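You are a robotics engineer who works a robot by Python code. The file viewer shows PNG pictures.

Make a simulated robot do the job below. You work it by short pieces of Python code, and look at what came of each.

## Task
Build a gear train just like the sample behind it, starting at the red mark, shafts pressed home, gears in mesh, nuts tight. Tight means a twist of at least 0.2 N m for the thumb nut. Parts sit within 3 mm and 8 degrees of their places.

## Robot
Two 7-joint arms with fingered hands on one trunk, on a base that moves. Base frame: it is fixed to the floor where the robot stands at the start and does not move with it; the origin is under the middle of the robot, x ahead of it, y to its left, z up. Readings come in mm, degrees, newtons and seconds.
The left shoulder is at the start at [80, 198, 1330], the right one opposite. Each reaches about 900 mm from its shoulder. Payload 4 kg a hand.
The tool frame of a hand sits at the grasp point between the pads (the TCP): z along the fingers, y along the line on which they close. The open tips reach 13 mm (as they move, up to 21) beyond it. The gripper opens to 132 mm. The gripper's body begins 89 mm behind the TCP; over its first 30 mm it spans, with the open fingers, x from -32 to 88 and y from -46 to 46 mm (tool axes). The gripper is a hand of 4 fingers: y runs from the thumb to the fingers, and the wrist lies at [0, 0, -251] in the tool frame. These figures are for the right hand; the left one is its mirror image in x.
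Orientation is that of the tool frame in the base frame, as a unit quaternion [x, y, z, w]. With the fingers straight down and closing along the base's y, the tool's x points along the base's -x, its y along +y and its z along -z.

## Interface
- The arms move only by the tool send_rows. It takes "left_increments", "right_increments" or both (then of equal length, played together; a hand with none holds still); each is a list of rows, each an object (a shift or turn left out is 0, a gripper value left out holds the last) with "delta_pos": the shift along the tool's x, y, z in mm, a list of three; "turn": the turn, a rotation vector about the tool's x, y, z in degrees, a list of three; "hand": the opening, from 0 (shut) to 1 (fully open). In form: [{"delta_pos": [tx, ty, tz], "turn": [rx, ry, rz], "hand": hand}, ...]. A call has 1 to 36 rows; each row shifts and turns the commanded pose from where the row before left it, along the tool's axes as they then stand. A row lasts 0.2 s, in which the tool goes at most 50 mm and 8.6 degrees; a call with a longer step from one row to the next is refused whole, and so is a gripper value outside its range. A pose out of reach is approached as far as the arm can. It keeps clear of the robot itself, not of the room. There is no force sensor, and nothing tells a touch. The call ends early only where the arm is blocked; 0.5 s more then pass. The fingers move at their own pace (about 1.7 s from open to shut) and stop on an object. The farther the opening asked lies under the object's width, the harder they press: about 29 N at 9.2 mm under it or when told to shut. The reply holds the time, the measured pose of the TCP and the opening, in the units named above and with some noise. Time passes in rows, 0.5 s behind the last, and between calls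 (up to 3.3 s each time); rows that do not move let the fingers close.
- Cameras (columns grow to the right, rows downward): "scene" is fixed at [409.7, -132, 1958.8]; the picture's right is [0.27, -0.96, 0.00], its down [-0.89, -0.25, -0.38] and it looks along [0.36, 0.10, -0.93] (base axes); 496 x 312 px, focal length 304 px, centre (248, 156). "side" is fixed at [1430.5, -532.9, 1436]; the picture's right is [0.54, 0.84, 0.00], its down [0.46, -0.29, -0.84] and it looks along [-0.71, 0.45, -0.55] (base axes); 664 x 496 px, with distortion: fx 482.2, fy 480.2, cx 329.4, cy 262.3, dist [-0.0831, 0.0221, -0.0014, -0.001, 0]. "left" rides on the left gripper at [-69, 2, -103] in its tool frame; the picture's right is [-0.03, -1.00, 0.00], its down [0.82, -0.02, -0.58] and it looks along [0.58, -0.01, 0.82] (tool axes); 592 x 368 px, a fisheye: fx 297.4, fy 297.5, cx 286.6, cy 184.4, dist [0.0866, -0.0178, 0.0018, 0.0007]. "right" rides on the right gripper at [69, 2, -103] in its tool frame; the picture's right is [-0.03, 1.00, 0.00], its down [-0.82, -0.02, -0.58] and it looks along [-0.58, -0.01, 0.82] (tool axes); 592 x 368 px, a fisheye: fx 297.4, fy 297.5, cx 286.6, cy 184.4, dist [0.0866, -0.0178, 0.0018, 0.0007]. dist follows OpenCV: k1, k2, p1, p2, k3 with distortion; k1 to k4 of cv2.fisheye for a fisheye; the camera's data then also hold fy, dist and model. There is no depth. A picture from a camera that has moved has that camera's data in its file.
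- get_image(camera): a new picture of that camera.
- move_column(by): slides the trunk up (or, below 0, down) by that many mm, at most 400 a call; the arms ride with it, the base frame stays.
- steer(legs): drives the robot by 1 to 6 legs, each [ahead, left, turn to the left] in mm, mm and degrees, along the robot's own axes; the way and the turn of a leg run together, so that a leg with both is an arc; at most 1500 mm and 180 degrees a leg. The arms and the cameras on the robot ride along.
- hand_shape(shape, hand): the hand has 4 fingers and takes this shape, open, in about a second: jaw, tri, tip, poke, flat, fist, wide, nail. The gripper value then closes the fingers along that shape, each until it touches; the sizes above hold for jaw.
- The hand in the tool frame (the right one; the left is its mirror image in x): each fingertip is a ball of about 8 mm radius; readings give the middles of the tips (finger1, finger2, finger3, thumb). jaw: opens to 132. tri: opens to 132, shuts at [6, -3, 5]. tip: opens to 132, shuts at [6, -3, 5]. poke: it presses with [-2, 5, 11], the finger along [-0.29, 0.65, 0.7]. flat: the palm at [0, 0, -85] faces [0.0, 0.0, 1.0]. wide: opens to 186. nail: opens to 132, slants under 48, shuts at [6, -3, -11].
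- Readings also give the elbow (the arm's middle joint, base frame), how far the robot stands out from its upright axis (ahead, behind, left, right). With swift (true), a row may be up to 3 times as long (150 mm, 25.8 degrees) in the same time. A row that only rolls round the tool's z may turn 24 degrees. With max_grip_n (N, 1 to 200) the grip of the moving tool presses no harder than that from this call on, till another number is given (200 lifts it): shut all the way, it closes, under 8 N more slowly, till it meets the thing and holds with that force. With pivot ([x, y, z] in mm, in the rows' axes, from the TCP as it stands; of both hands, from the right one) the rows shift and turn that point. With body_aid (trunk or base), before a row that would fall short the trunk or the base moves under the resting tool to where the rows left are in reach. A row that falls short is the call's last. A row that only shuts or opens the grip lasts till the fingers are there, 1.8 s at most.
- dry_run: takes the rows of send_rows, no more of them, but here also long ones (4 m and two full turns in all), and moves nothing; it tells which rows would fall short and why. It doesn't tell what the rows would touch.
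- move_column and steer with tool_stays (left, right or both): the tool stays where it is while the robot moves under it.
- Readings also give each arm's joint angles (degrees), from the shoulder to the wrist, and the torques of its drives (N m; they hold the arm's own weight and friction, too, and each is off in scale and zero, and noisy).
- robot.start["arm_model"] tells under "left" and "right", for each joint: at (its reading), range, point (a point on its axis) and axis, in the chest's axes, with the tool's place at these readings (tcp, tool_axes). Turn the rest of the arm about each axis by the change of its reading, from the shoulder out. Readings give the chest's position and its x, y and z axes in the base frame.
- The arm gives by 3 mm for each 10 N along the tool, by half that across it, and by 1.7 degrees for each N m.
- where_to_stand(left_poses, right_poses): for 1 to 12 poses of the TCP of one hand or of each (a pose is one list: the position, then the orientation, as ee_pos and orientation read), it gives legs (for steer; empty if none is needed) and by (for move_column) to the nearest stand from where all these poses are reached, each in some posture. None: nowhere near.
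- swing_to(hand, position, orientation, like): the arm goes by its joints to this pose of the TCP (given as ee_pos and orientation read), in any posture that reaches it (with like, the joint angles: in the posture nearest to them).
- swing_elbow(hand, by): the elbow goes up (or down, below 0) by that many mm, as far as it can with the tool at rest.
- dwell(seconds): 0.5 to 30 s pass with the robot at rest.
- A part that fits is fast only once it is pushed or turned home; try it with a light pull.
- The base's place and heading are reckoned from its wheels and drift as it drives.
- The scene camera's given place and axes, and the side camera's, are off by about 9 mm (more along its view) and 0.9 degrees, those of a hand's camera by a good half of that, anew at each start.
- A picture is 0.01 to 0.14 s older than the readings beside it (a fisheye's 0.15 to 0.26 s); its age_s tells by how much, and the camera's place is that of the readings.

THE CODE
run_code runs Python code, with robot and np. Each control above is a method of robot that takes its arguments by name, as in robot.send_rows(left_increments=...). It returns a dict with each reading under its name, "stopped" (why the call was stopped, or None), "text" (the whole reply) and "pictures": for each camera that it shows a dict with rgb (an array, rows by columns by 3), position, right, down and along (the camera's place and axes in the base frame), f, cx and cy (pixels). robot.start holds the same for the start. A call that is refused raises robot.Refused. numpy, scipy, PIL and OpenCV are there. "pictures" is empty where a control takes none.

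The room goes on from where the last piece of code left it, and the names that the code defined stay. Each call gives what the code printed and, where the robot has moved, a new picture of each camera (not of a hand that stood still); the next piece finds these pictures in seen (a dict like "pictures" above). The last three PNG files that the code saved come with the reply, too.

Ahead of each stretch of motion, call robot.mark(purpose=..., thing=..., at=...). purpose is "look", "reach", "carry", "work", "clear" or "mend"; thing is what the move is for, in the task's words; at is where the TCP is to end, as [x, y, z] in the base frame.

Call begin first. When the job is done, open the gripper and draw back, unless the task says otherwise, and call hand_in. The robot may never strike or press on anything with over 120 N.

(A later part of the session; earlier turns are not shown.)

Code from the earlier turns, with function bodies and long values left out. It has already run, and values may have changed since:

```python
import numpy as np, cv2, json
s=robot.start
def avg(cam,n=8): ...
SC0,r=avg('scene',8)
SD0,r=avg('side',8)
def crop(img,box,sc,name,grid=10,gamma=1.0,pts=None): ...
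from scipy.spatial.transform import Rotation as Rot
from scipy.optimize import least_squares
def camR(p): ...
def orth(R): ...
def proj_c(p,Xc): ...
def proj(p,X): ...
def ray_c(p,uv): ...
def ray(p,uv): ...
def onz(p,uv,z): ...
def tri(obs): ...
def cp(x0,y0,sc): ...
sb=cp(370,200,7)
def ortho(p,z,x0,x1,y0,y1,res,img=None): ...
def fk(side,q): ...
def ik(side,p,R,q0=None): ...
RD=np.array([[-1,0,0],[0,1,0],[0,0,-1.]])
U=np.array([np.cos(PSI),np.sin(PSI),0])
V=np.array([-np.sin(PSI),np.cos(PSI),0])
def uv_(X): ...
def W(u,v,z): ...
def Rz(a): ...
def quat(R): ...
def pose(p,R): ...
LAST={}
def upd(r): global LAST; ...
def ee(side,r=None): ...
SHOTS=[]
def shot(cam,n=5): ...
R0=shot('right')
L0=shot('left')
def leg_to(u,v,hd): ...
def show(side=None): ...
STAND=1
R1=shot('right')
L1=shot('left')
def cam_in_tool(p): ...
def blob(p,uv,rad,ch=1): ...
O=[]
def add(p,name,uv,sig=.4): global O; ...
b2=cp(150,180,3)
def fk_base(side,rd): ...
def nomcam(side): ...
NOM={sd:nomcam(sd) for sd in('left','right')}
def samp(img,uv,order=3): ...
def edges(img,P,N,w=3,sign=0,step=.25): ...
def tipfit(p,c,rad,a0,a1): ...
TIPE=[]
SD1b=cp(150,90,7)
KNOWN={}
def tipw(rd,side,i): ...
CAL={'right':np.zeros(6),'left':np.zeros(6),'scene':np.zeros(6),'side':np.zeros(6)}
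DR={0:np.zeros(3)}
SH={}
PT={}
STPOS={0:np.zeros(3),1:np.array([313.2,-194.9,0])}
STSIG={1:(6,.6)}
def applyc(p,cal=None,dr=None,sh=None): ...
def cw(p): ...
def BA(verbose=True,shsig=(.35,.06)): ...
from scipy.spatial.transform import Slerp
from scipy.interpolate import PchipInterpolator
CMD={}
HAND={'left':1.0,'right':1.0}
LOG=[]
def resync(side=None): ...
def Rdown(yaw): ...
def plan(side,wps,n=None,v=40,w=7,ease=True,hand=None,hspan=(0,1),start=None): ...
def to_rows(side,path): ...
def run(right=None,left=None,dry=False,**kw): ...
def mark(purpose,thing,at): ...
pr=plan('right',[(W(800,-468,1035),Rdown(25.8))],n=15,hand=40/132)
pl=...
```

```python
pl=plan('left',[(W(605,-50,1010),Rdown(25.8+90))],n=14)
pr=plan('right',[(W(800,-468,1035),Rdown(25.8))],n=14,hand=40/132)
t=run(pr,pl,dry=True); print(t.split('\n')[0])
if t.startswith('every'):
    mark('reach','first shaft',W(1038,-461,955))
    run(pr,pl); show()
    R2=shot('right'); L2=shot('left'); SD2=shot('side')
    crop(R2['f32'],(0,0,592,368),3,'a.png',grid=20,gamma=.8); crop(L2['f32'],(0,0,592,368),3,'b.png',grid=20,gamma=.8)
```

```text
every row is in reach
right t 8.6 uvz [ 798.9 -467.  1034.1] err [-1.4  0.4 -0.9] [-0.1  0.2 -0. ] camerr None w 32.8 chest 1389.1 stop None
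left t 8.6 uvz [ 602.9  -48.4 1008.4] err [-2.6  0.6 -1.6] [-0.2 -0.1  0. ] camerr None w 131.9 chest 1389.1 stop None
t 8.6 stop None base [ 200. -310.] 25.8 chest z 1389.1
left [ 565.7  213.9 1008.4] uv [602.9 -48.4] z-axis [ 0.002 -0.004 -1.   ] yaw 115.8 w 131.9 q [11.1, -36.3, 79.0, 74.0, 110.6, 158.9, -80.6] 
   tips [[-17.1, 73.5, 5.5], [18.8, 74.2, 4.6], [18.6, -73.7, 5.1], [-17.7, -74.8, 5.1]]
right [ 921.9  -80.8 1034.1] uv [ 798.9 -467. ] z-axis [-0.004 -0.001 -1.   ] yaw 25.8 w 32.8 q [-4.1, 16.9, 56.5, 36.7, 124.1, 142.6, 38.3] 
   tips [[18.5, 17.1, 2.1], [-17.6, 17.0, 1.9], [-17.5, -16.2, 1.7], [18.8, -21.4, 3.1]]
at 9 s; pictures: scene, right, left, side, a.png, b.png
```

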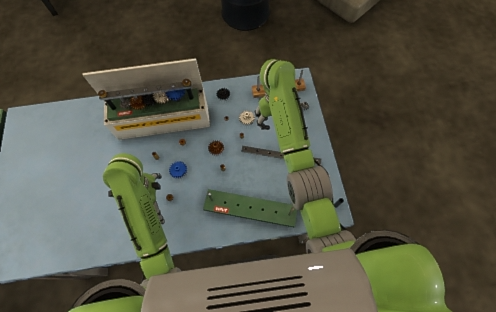

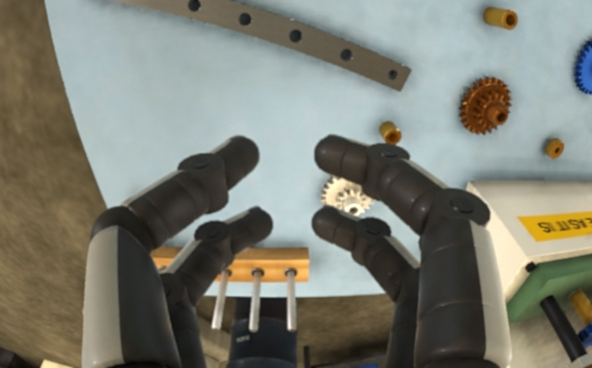

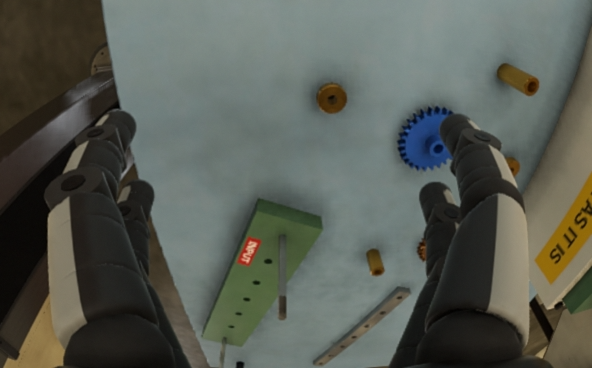

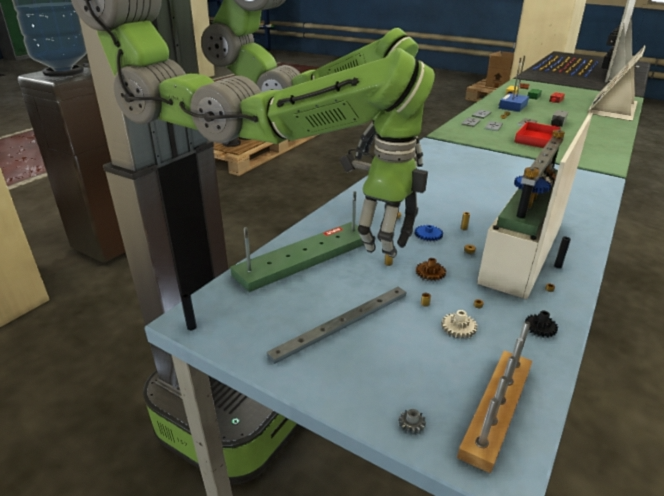

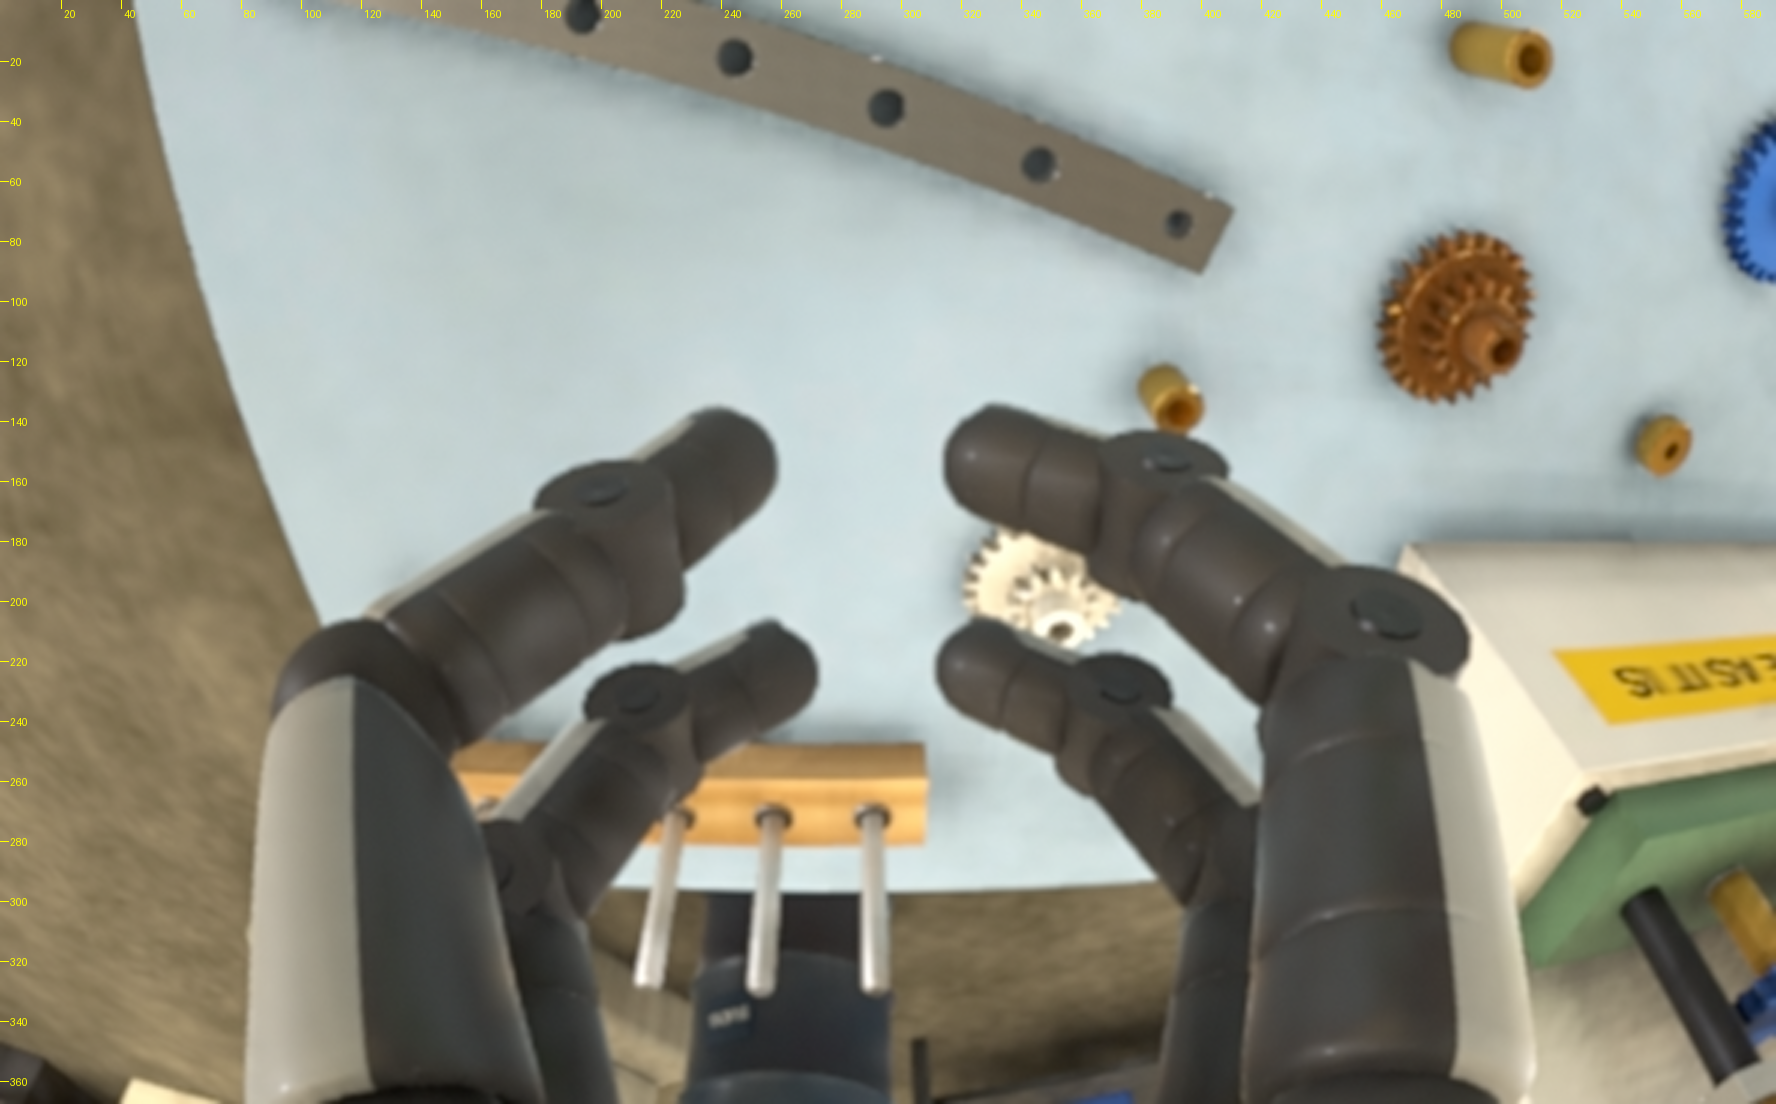

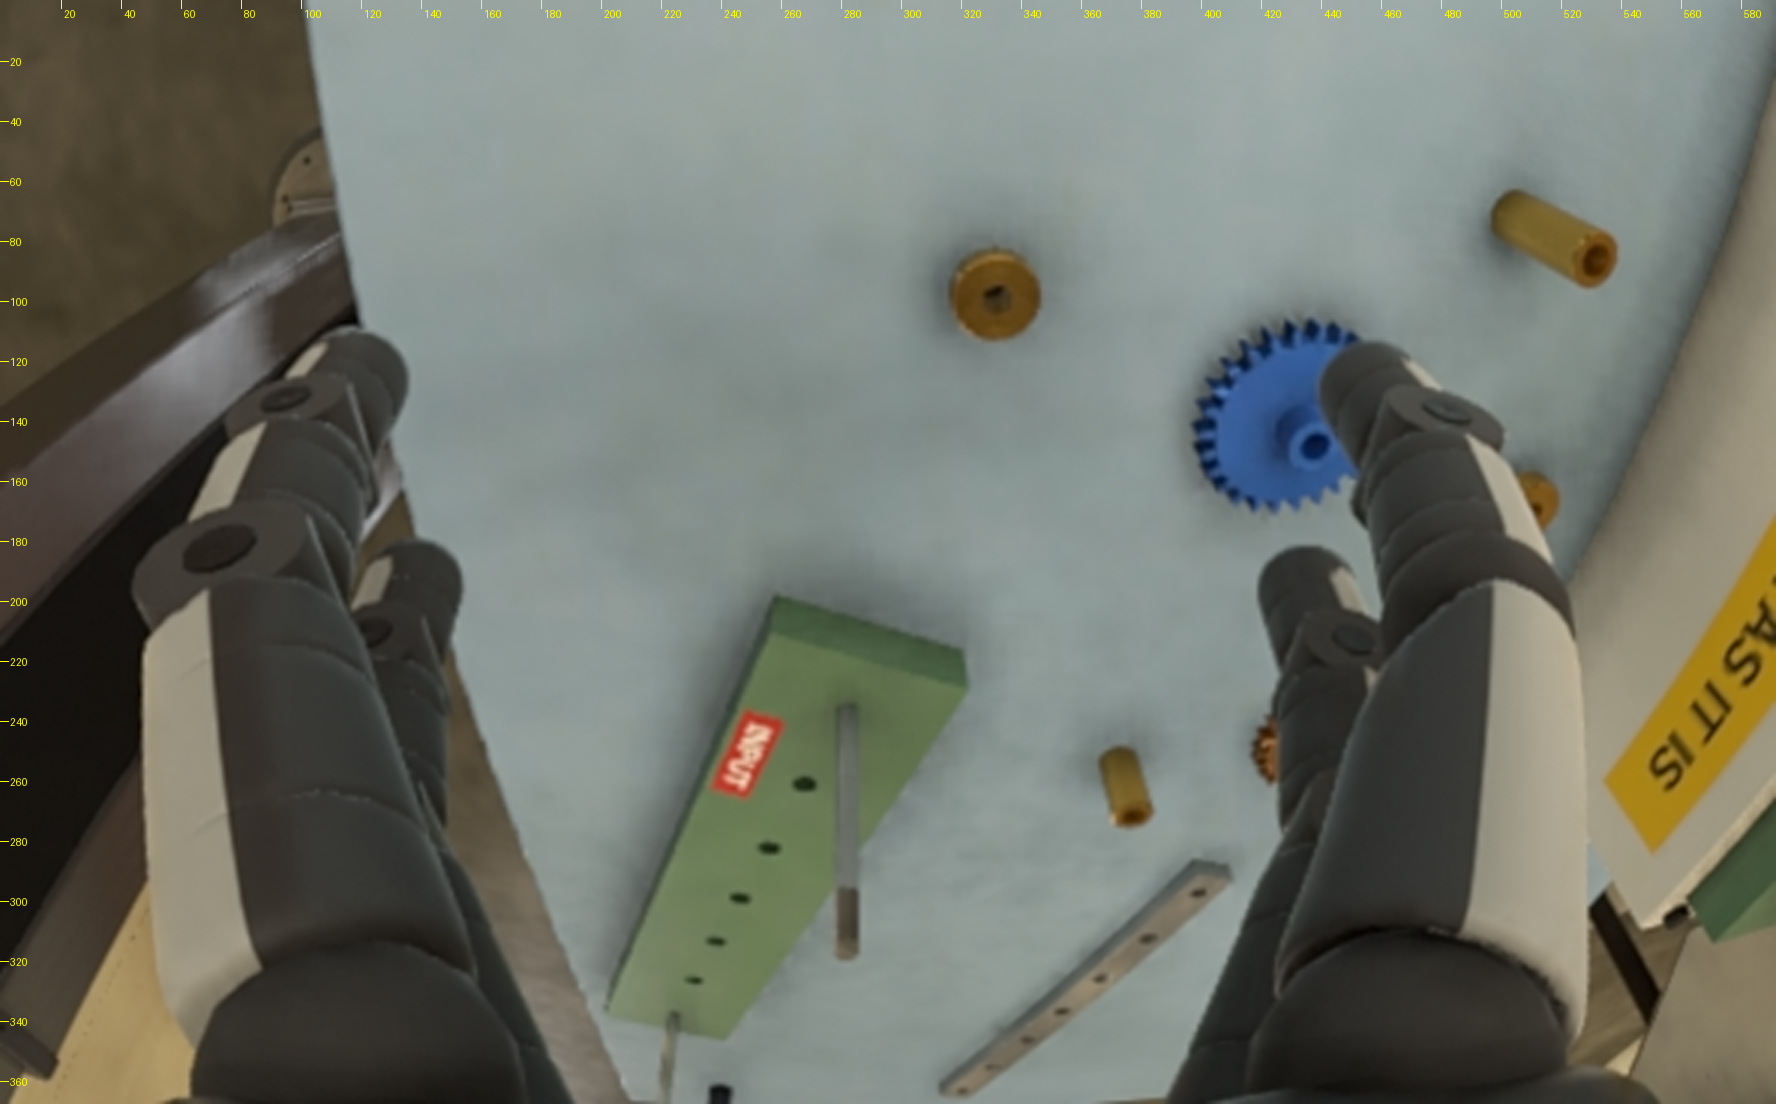

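```python
z3=cp(0,0,3)
for k,q in dict(h1=(804,784),h2=(769,847),h3=(740,898),h4=(715,941),h5=(694,980)).items(): add(L2,k,blob(L2,z3(*q),3.5),.2)
for k,q in dict(nutB=(997,297),blue=(1314,446),sp40=(1596,258),sp30=(1133,815),sLt=(846,950),cFL=(968,687),cNL=(771,633),cNR=(606,1010),cFR=(723,1039),bar1=(1198,892),bar2=(1148,938),bar3=(1100,978),bar4=(1062,1011),bar5=(1028,1040),screwNR=(1677,915)).items(): add(L2,k,z3(*q),.5)
for k,q in dict(bar1=(1178,223),bar2=(1039,163),bar3=(886,107),bar4=(735,57),sp30=(1529,59),sp20=(1179,409),brown=(1504,351),white=(1061,630),nutA=(1671,451),sh1=(876,990),sh2=(760,990),sh3=(648,984),boxNR=(1409,544),screwNR=(1592,803),rkNL=(924,845)).items(): add(R2,k,z3(*q),.5)
for k,q in dict(bar3=(906,649),bar4=(988,665),bar5=(1069,677)).items(): add(SC0,k,cp(140,60,7)(*q),.5)
for k,q in dict(bar3=(508,191),bar4=(415,168),bar5=(314,143)).items(): add(R1,k,b2(*q),.7)
def toolrep(p):
    Rt=orth(camR(p))@NOM[p['cam']][1].T; return p['position']-Rt@NOM[p['cam']][0],Rt
for p in (R0,R1,R2,L0,L1,L2): print(p['cam'],(toolrep(p)[0]-ee(p['cam'],p['read'])[0]).round(1), np.degrees(Rot.from_matrix(toolrep(p)[1]@ee(p['cam'],p['read'])[1].T).as_rotvec()).round(2))
BA()
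def pts(*ks):
    for k in (ks or PT): X=PT[k]; print(k,np.round([X@U,X@V,X[2]],1),end='; ')
pts()
```

```text
right [-0.2 -0.3  1.6] [ 0.01 -0.08 -0.02]
right [ 0.8 -0.9 -0.3] [-0.12 -0.06 -0.02]
right [-0.4 -0.6  2.3] [-0.04 -0.17  0.04]
left [ 0.5 -0.3 -0.2] [ 0.   -0.07 -0.23]
left [-0.2  0.3 -1.7] [-0.03 -0.02  0.1 ]
left [ 0.1 -0.4 -1.1] [ 0.15  0.03 -0.19]
0 right rms 0.04 []
2 right rms 0.28 []
3 left rms 0.24 []
6 scene rms 0.25 []
7 side rms 0.25 [('tip0_right1', [-0.5, -1.4])]
8 right rms 0.19 []
9 left rms 0.45 [('sLt', [0.4, 1.5]), ('cNR', [0.0, 1.8])]
tip right [ 17.9 -74.1   4.8] 0.42 0.19
tip right [-17.5 -74.3   4.9] 0.03 0.63
tip right [19.1 74.4  4.2] 0.24 0.34
tip right [-17.7  74.1   5.2] -0.27 0.15
tip left [-17.1  73.5   5.5] 0.0 0.21
tip left [18.8 74.2  4.6] -0.16 0.59
tip left [-17.7 -74.8   5.1] 0.29 0.32
tip left [ 18.6 -73.7   5.1] -0.54 0.36
right [-2.33 -6.81 -3.23  0.5   0.31 -0.11] +- [0.4  0.34 0.42 0.11 0.11 0.08]
left [-0.92  1.61  0.16 -0.83  0.18  0.66] +- [0.37 0.3  0.38 0.09 0.1  0.08]
scene [ 7.   -0.52  2.84  0.01 -0.14  0.31] +- [4.42 4.1  1.7  0.21 0.23 0.16]
side [ 3.94  2.03  1.69  0.17  0.79 -0.04] +- [3.52 2.04 1.89 0.09 0.15 0.1 ]
drift {0: [0.0, 0.0, 0.0], 1: [-6.91, 5.94, -0.17]}
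shots {0: [-0.08, 0.03, -0.21, -0.01, 0.05, 0.01], 2: [-0.63, 0.34, 0.3, 0.12, 0.01, 0.09], 3: [-0.32, -0.11, 0.07, -0.02, 0.02, -0.03], 8: [0.98, 0.1, -0.33, -0.02, -0.04, -0.08], 9: [0.18, -0.31, 0.37, -0.03, -0.02, 0.03]}
h1 [ 582.7 -257.3  881.8]; h2 [ 566.2 -301.8  881.8]; h3 [ 550.4 -344.1  881.8]; h4 [ 534.8 -386.2  881.8]; h5 [ 518.3 -430.8  881.8]; sLb [ 599.  -212.3  882.5]; sLt [ 599.3 -213.1  981.7]; sRb [ 502.3 -476.   882.8]; sRt [ 502.2 -475.5  981.9]; cFL [ 642.9 -202.3  881.8]; cFR [ 528.3 -511.6  881.8]; cNR [ 458.3 -484.6  881.8]; cNL [ 572.8 -176.1  881.8]; post1 [ 510.1 -652.5  933.8]; blue [744.  -97.8 882.3]; brown [ 809.8 -251.3  894.4]; white [ 921.6 -393.5  894.5]; black [1052.8 -315.   895.1]; grey [ 934.7 -636.8  881.6]; sp40 [808.3 -20.2 902.5]; sp30 [ 717.4 -266.9  892.1]; sp20 [ 840.9 -360.   881.6]; sp10 [ 932.4 -310.6  870.3]; nutA [ 854.6 -124.   874.5]; nutB [639.  -58.8 873.7]; bar1 [ 782.5 -365.4  870.2]; bar2 [ 766.  -410.   870.3]; sh1 [1036.4 -461.5  969.7]; sh2 [1035.9 -505.5  970.4]; sh3 [1035.6 -549.1  969.7]; sh4 [1035.4 -592.   968.6]; sh5 [1035.2 -636.2  968.6]; sh5c [1036.3 -636.8  883.9]; rkNL [1060.2 -438.2  882.5]; rkFR [1060.6 -659.5  881. ]; SnutR [ 955.2 -196.4 1110.9]; SnutL [ 959.4   82.4 1110.5]; wallR [1008.5 -240.3 1149.1]; wallL [1012.6  126.9 1150.7]; boxNR [ 909.3 -237.6  861.1]; screwNR [ 920.  -229.2  993.8]; screwFR [ 991.3 -230.3  994. ]; bar3 [ 749.5 -454.9  870.6]; bar4 [ 734.  -496.8  870.8]; bar5 [ 719.3 -539.1  870.5];
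at 9 s; pictures: none, as the robot has not moved
```

```python
def drive(u,v,hd=25.3,sig=None,legs=None):
    global STAND
    before={sd:ee(sd) for sd in CMD}; b0=np.array(LAST['robot x, y, heading'])
    lg=[leg_to(u,v,hd)] if legs is None else legs
    upd(robot.steer(legs=lg)); b1=np.array(LAST['robot x, y, heading'])
    d=sum(np.hypot(l[0],l[1]) for l in lg); STAND+=1; STPOS[STAND]=np.r_[b1[:2],0]
    STSIG[STAND]=sig or (3+.02*d,.3+.0007*d+.01*sum(abs(l[2]) for l in lg))
    pv=DR[STAND-1]; dv=STPOS[STAND]-STPOS[STAND-1]; DR[STAND]=np.r_[pv[:2]+(Rz(pv[2])@dv-dv)[:2],pv[2]]
    resync(); print('legs',np.round(lg,1).tolist(),'base',uv_(np.r_[b1[:2],0])[:2],b1[2],'stop',LAST['stopped'],'t',LAST['t'])
mark('reach','first shaft',W(1036,-461,958))
upd(robot.hand_shape(shape='jaw',hand='right')); HAND['right']=1.0
drive(385,-310); show()
R3=shot('right'); L3=shot('left'); SD3=shot('side')
crop(R3['f32'],(0,0,592,368),3,'a.png',grid=20,gamma=.8); crop(L3['f32'],(0,0,592,368),3,'b.png',grid=20,gamma=.8)
```

```text
legs [[185.2, -0.8, -0.5]] base [ 388. -312.] 25.4 stop None t 11.9
t 11.9 stop None base [ 388. -312.] 25.4 chest z 1391.3
left [ 742.   295.4 1008.2] uv [797.1 -50. ] z-axis [-0.002 -0.003 -1.   ] yaw 115.2 w 131.9 q [11.0, -36.1, 79.0, 73.9, 110.6, 158.9, -80.7] 
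   tips [[-17.1, 73.5, 5.5], [18.8, 74.2, 4.6], [18.6, -73.7, 5.1], [-17.7, -74.8, 5.1]]
right [1097.    -2.6 1032.5] uv [ 990.7 -471.2] z-axis [-0.005 -0.003 -1.   ] yaw 25.4 w 131.8 q [-4.1, 16.9, 56.4, 36.8, 124.2, 142.4, 38.3] 
   tips [[18.4, 73.6, 5.5], [-17.7, 74.2, 5.4], [-17.5, -74.4, 5.3], [18.7, -74.7, 6.0]]
at 12 s; pictures: scene, right, left, side, a.png, b.png
```

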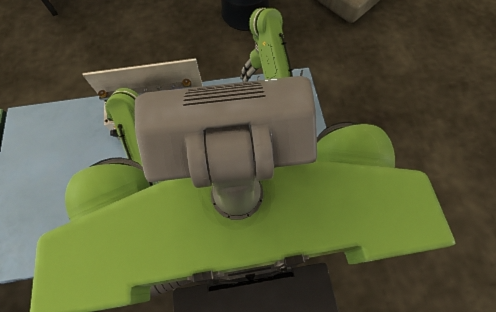

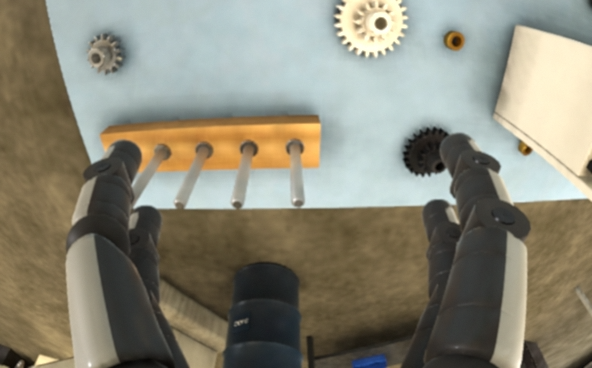

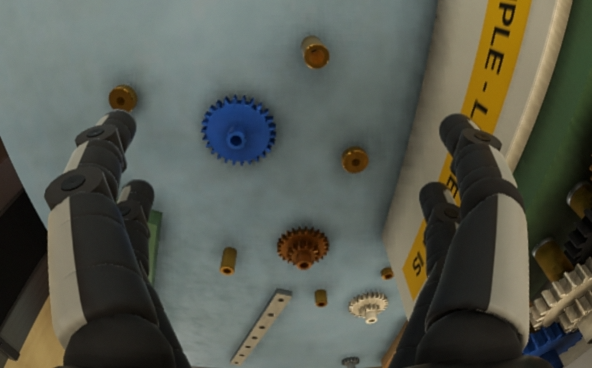

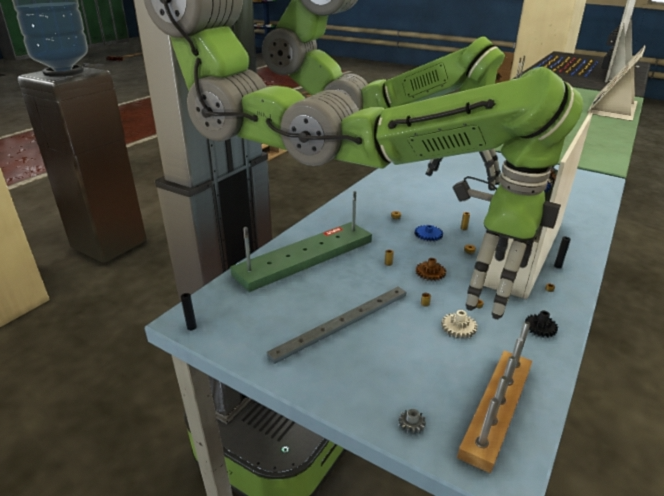

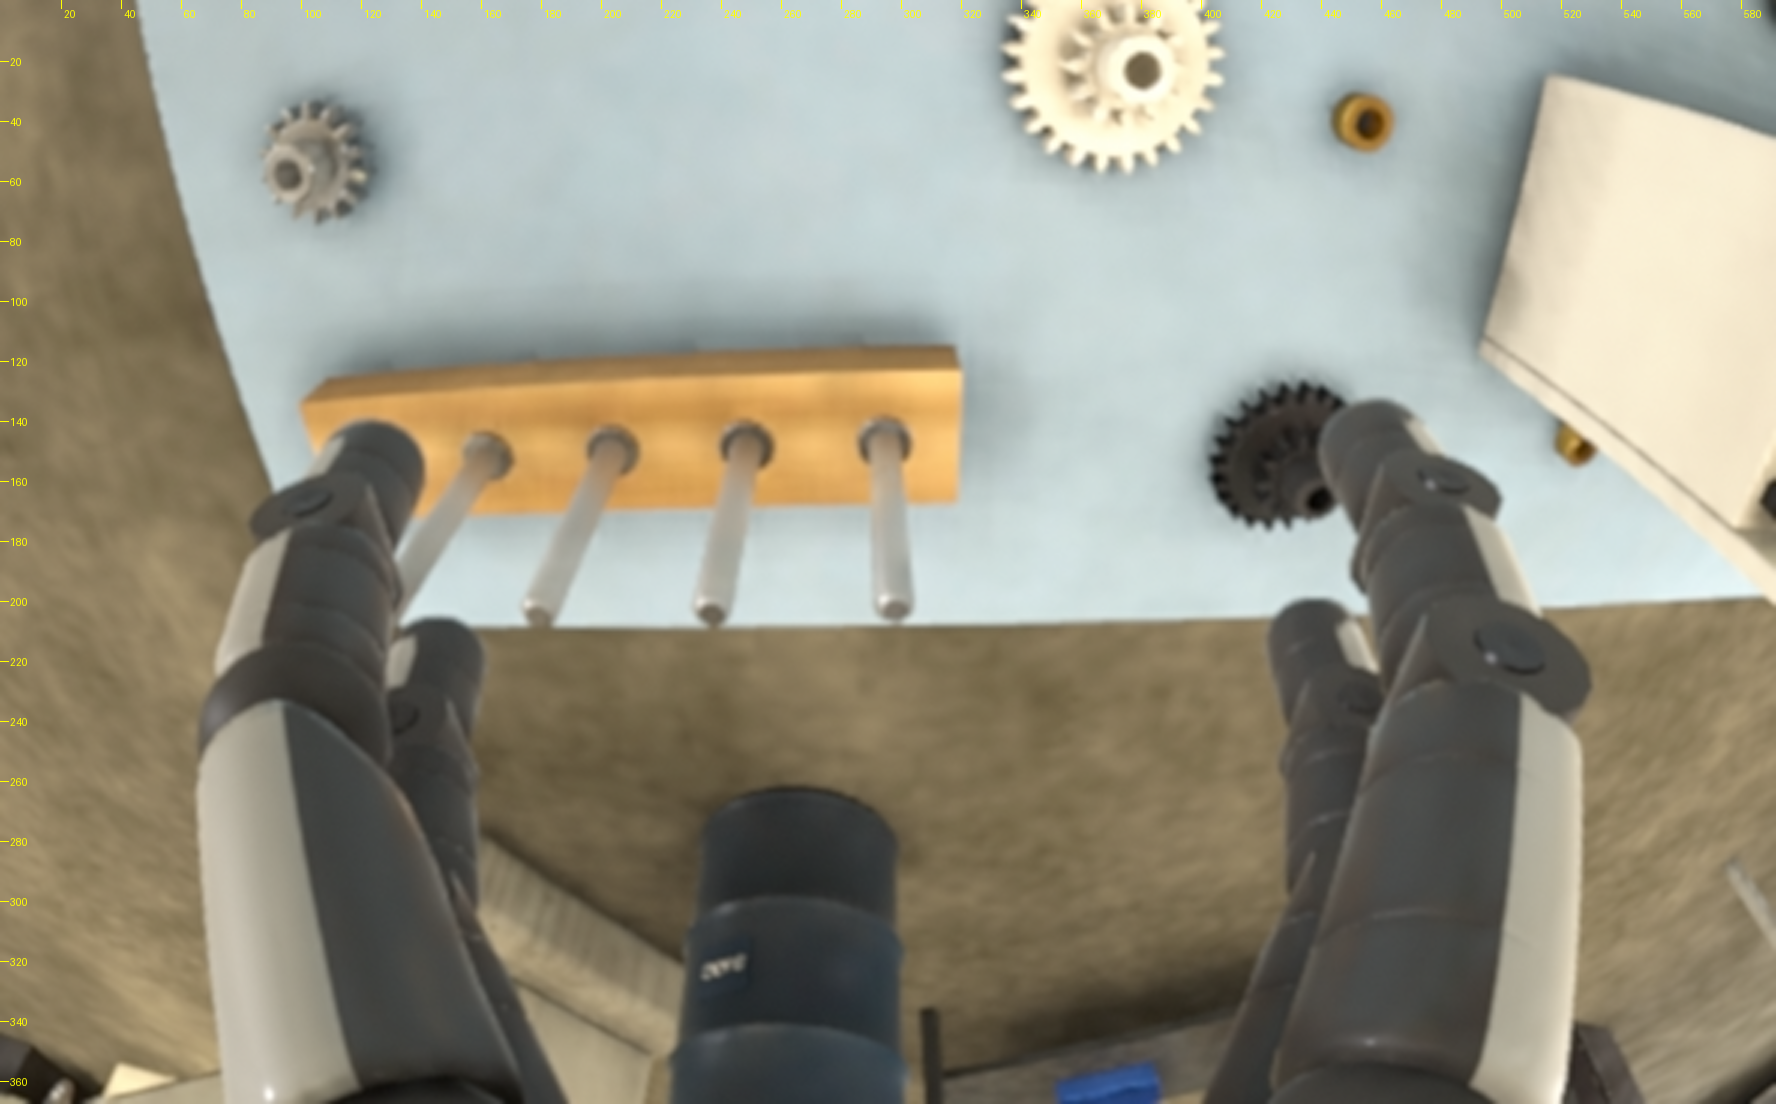

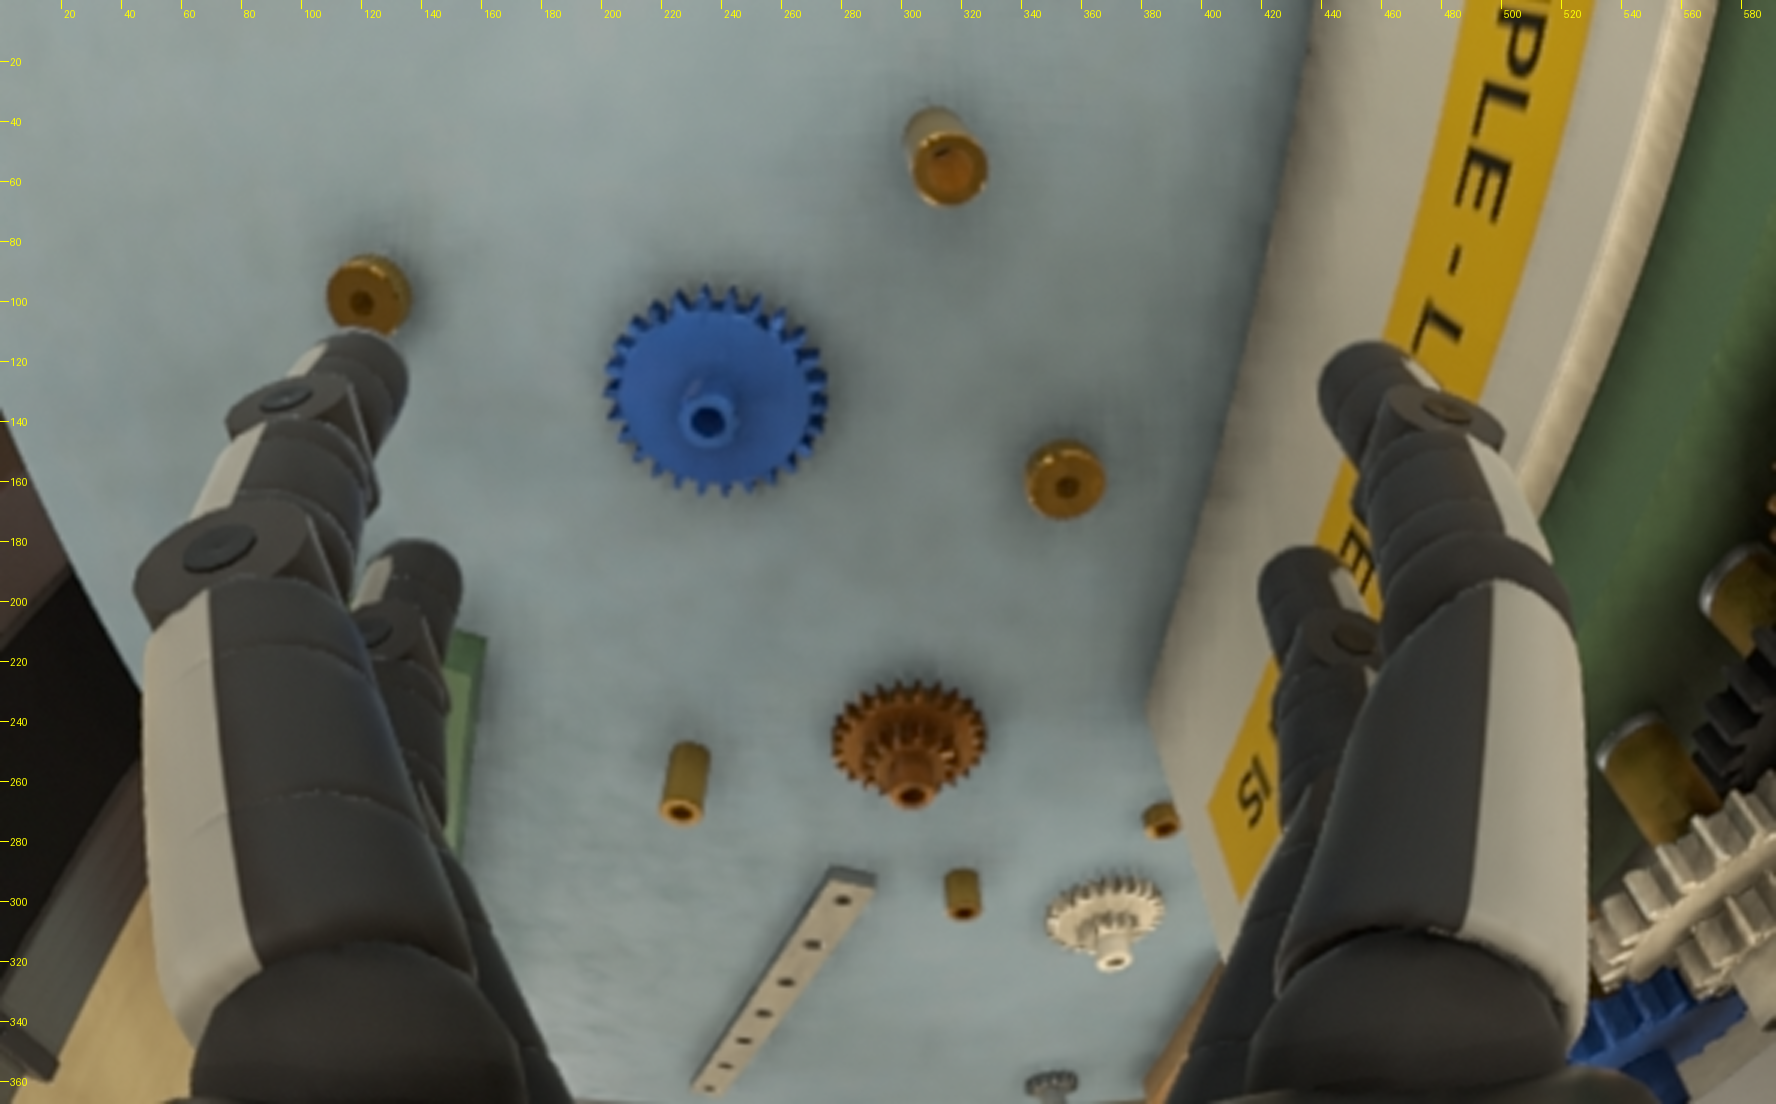

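```python
for k,q in dict(grey=(289,174),white=(1142,70),sp10=(1370,123),black=(1319,499),sh1=(894,607),sh2=(712,613),sh3=(539,614),rkNL=(958,502),sp10b=(1580,447)).items(): add(R3,k,z3(*q),.4)
for k,q in dict(nutB=(361,302),blue=(707,422),sp40=(950,169),nutA=(1067,486),brown=(913,796),sp30=(681,812),sp20=(964,913),sp10=(1165,828),white=(1115,961),bar1=(842,900),bar2=(812,944),bar3=(786,982),bar4=(763,1013),bar5=(743,1041),cFL=(470,675)).items(): add(L3,k,z3(*q),.4)
add(SD0,'sp10b',sb(1264,597),.4)
BA(); pts()
crop(R3['f32'],(220,110,340,220),10,'a.png',grid=10)
crop(L3['f32'],(500,130,592,368),5,'b.png',grid=10,gamma=.6)
```

```text
0 right rms 0.05 []
2 right rms 0.3 []
3 left rms 0.23 []
6 scene rms 0.26 []
7 side rms 0.26 [('tip0_right1', [-0.5, -1.4])]
8 right rms 0.26 []
9 left rms 0.46 [('sLt', [0.3, 1.6]), ('cNR', [0.0, 1.7])]
11 right rms 0.13 []
12 left rms 0.12 []
tip right [ 17.9 -74.1   4.8] 0.47 0.17
tip right [-17.5 -74.3   4.9] 0.1 0.63
tip right [19.1 74.4  4.2] 0.17 0.42
tip right [-17.7  74.1   5.2] -0.28 0.2
tip left [-17.1  73.5   5.5] 0.02 0.25
tip left [18.8 74.2  4.6] -0.18 0.56
tip left [-17.7 -74.8   5.1] 0.27 0.36
tip left [ 18.6 -73.7   5.1] -0.52 0.37
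right [-2.28 -6.61 -3.05  0.57  0.29 -0.04] +- [0.38 0.3  0.41 0.09 0.1  0.07]
left [-0.67  1.64  0.16 -0.81  0.07  0.68] +- [0.34 0.29 0.37 0.08 0.08 0.07]
scene [ 6.14 -0.97  3.62 -0.03 -0.07  0.33] +- [4.2  4.02 1.57 0.2  0.22 0.16]
side [4.25 3.47 2.22 0.23 0.75 0.06] +- [3.33 1.8  1.64 0.08 0.15 0.09]
drift {0: [0.0, 0.0, 0.0], 1: [-6.64, 5.49, -0.16], 2: [-10.39, 2.71, -0.28]}
shots {0: [-0.07, 0.03, -0.16, -0.01, 0.04, 0.01], 2: [-0.93, 0.39, 0.18, 0.1, 0.02, 0.1], 3: [-0.31, -0.12, 0.09, -0.03, 0.03, -0.02], 8: [0.89, 0.05, -0.85, -0.05, -0.02, -0.06], 9: [0.31, -0.26, 0.19, -0.02, -0.02, 0.05], 11: [0.21, 0.11, 0.28, 0.05, -0.03, -0.03], 12: [-0.22, -0.11, 0.13, -0.01, 0.02, -0.04]}
h1 [ 582.5 -257.7  881.6]; h2 [ 566.  -302.2  881.6]; h3 [ 550.2 -344.4  881.6]; h4 [ 534.6 -386.4  881.6]; h5 [ 518.  -431.   881.6]; sLb [ 598.8 -212.7  882.2]; sLt [ 599.3 -213.6  981.5]; sRb [ 502.1 -476.1  882.7]; sRt [ 502.  -475.7  981.7]; cFL [ 642.8 -202.7  881.6]; cFR [ 528.  -511.8  881.6]; cNR [ 458.  -484.7  881.6]; cNL [ 572.7 -176.5  881.6]; post1 [ 509.7 -652.6  933.6]; blue [743.9 -98.1 881.9]; brown [ 809.9 -251.8  893.8]; white [ 921.4 -394.   893.4]; black [1052.6 -315.6  894.3]; grey [ 935.  -639.3  883.3]; sp40 [808.2 -20.9 902.1]; sp30 [ 717.5 -267.4  891.5]; sp20 [ 840.8 -360.5  880.8]; sp10 [ 932.4 -311.3  869.4]; nutA [ 854.4 -124.1  873.5]; nutB [639.1 -59.4 873.2]; bar1 [ 782.1 -365.8  869.7]; bar2 [ 765.7 -410.4  869.8]; sh1 [1035.7 -462.2  968.4]; sh2 [1035.6 -505.8  969.2]; sh3 [1035.5 -549.6  968.6]; sh4 [1035.1 -592.7  967.6]; sh5 [1034.9 -636.9  967.7]; sh5c [1035.8 -637.5  883. ]; rkNL [1059.8 -438.2  881.2]; rkFR [1060.1 -660.3  880.2]; SnutR [ 955.4 -196.9 1109.7]; SnutL [ 959.6   81.8 1109.3]; wallR [1008.7 -240.8 1147.8]; wallL [1012.9  126.3 1149.3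]; boxNR [ 909.  -238.3  860.3]; screwNR [ 920.  -229.9  993. ]; screwFR [ 991.2 -231.   992.9]; bar3 [ 749.3 -455.2  870. ]; bar4 [ 733.6 -497.2  870.4]; bar5 [ 718.  -539.2  870.9]; sp10b [1043.5 -183.2  871.2];
at 12 s; pictures: a.png, b.png
```

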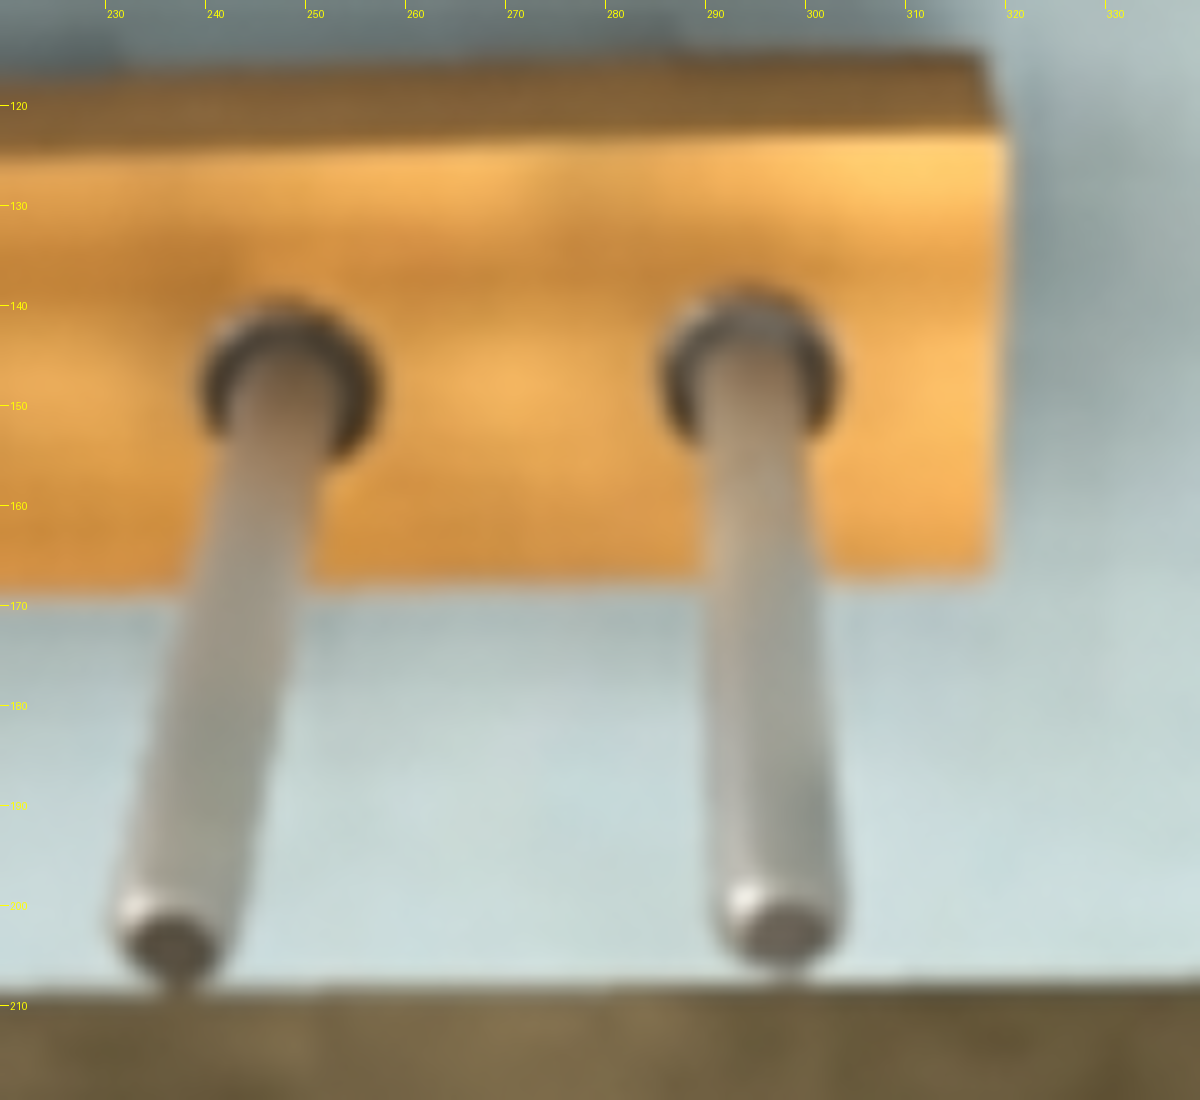

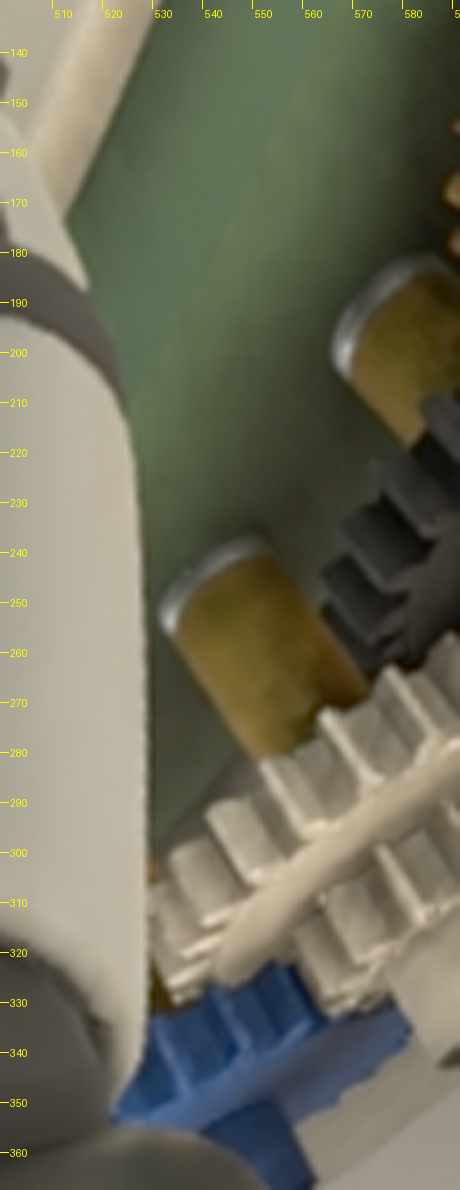

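```python
def citool(side):
    t,Rn=NOM[side]; c=CAL[side]; return t+Rn@c[:3], Rn@Rot.from_rotvec(np.radians(c[3:])).as_matrix()
def toolw(q):
    t,R=citool(q['cam']); Rt=camR(q)@R.T; return q['position']-Rt@t,Rt
def ctool(p):
    """camera expressed in the tool frame"""
    q=dict(p); t,R=citool(p['cam']); q['position']=t; q['right'],q['down'],q['along']=R.T; return q
def uvz(X): return np.round([X@U,X@V,X[2]],1)
def ypr(R): return 'yaw %.2f tilt %s'%(np.degrees(np.arctan2(-R[1,0],-R[0,0])),np.degrees([R[:,2]@U,R[:,2]@V]).round(2))
OFF={}
def sync(q):
    sd=q['cam']; CMD[sd]=toolw(q); print('sync',sd,uvz(CMD[sd][0]),ypr(CMD[sd][1]))
def run(right=None,left=None,dry=False,**kw):
    paths={k:list(v) for k,v in(('right',right),('left',left)) if v}
    n=max(len(v) for v in paths.values())
    for k in paths: paths[k]+= [(paths[k][-1][0],paths[k][-1][1],None)]*(n-len(paths[k]))
    args={k+'_increments':to_rows(k,v) for k,v in paths.items()}
    if dry: return robot.dry_run(**args)['text'].split('\n')[0]
    r=upd(robot.send_rows(**args,**kw))
    for k,v in paths.items():
        CMD[k]=(v[-1][0],v[-1][1]); hs=[x[2] for x in v if x[2] is not None]
        if hs: HAND[k]=hs[-1]
        p,R=eew(k)
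        print(k,'t',r['t'],'cmd',uvz(CMD[k][0]),'ee-cmd',uvz(p-CMD[k][0]),ypr(R),'w',r[k+'_width'],'chest',r['chest position'][2],'stop',r['stopped'],'tq',r[k+'_joint torques'][:4])
        LOG.append((k,CMD[k],r))
    if r['stopped']: print(r['text'])
    return r
def eew(side,r=None):
    p,R=ee(side,r); dr=DR[STAND]; c=STPOS[STAND]; Z=Rz(dr[2]); return c+Z@(p-c)+np.r_[dr[:2],0],Z@R
def go(side,wps,check=True,kw={},**k):
    pa=plan(side,wps,**k); a={side:pa}
    if check:
        t=run(dry=True,**a)
        if not t.startswith('every'): raise RuntimeError(t)
    return run(**a,**kw)
PIN={'right':np.array([18.5,-.2,5.]),'left':np.array([-17.5,-.5,5.])}
def at(side,X,R): return np.array(X,float)-R@PIN[side]     # TCP that puts the pinch (ball centres) at X
sync(cw(R3)); sync(cw(L3))
Rg=Rdown(25.3); X=PT['sh1'].copy()
mark('reach','first shaft',at('right',np.r_[X[:2],947],Rg))
go('right',[(at('right',np.r_[X[:2],988],Rg),Rg)],n=7,hand=28/132)
R4=shot('right'); SD4=shot('side'); show('right'); print(uvz(toolw(cw(R4))[0]),ypr(toolw(cw(R4))[1]))
crop(R4['f32'],(0,0,592,368),3,'a.png',grid=20,gamma=.8); crop(SD4['f32'],(450,200,600,420),6,'b.png',grid=20,gamma=.7)
```

```text
sync right [ 980.9 -467.4 1033.9] yaw 25.15 tilt [-0.19  0.03]
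sync left [ 788.1  -45.3 1007.4] yaw 114.92 tilt [-0.23 -0.14]
right t 14.5 cmd [1054.2 -462.   993. ] ee-cmd [-1.5  1.5  1.2] yaw 25.01 tilt [-0.09  0.14] w 27.1 chest 1390.6 stop None tq [0.62, 19.77, 12.97, 6.03]
t 14.5 stop None base [ 388. -312.] 25.4 chest z 1390.6
right [1158.2   34.2  994.2] uv [1061.7 -464. ] z-axis [-0.002  0.002 -1.   ] yaw 25.3 w 27.1 q [-4.1, 42.8, 25.7, 29.8, 138.3, 121.5, 52.4] 
   tips [[18.2, 21.4, 4.6], [-17.8, 20.8, 5.0], [-18.0, -21.4, 4.7], [18.2, -20.7, 5.5]]
[1051.  -461.7  994.3] yaw 25.19 tilt [-0.1  -0.02]
at 15 s; pictures: scene, right, side, a.png, b.png
```

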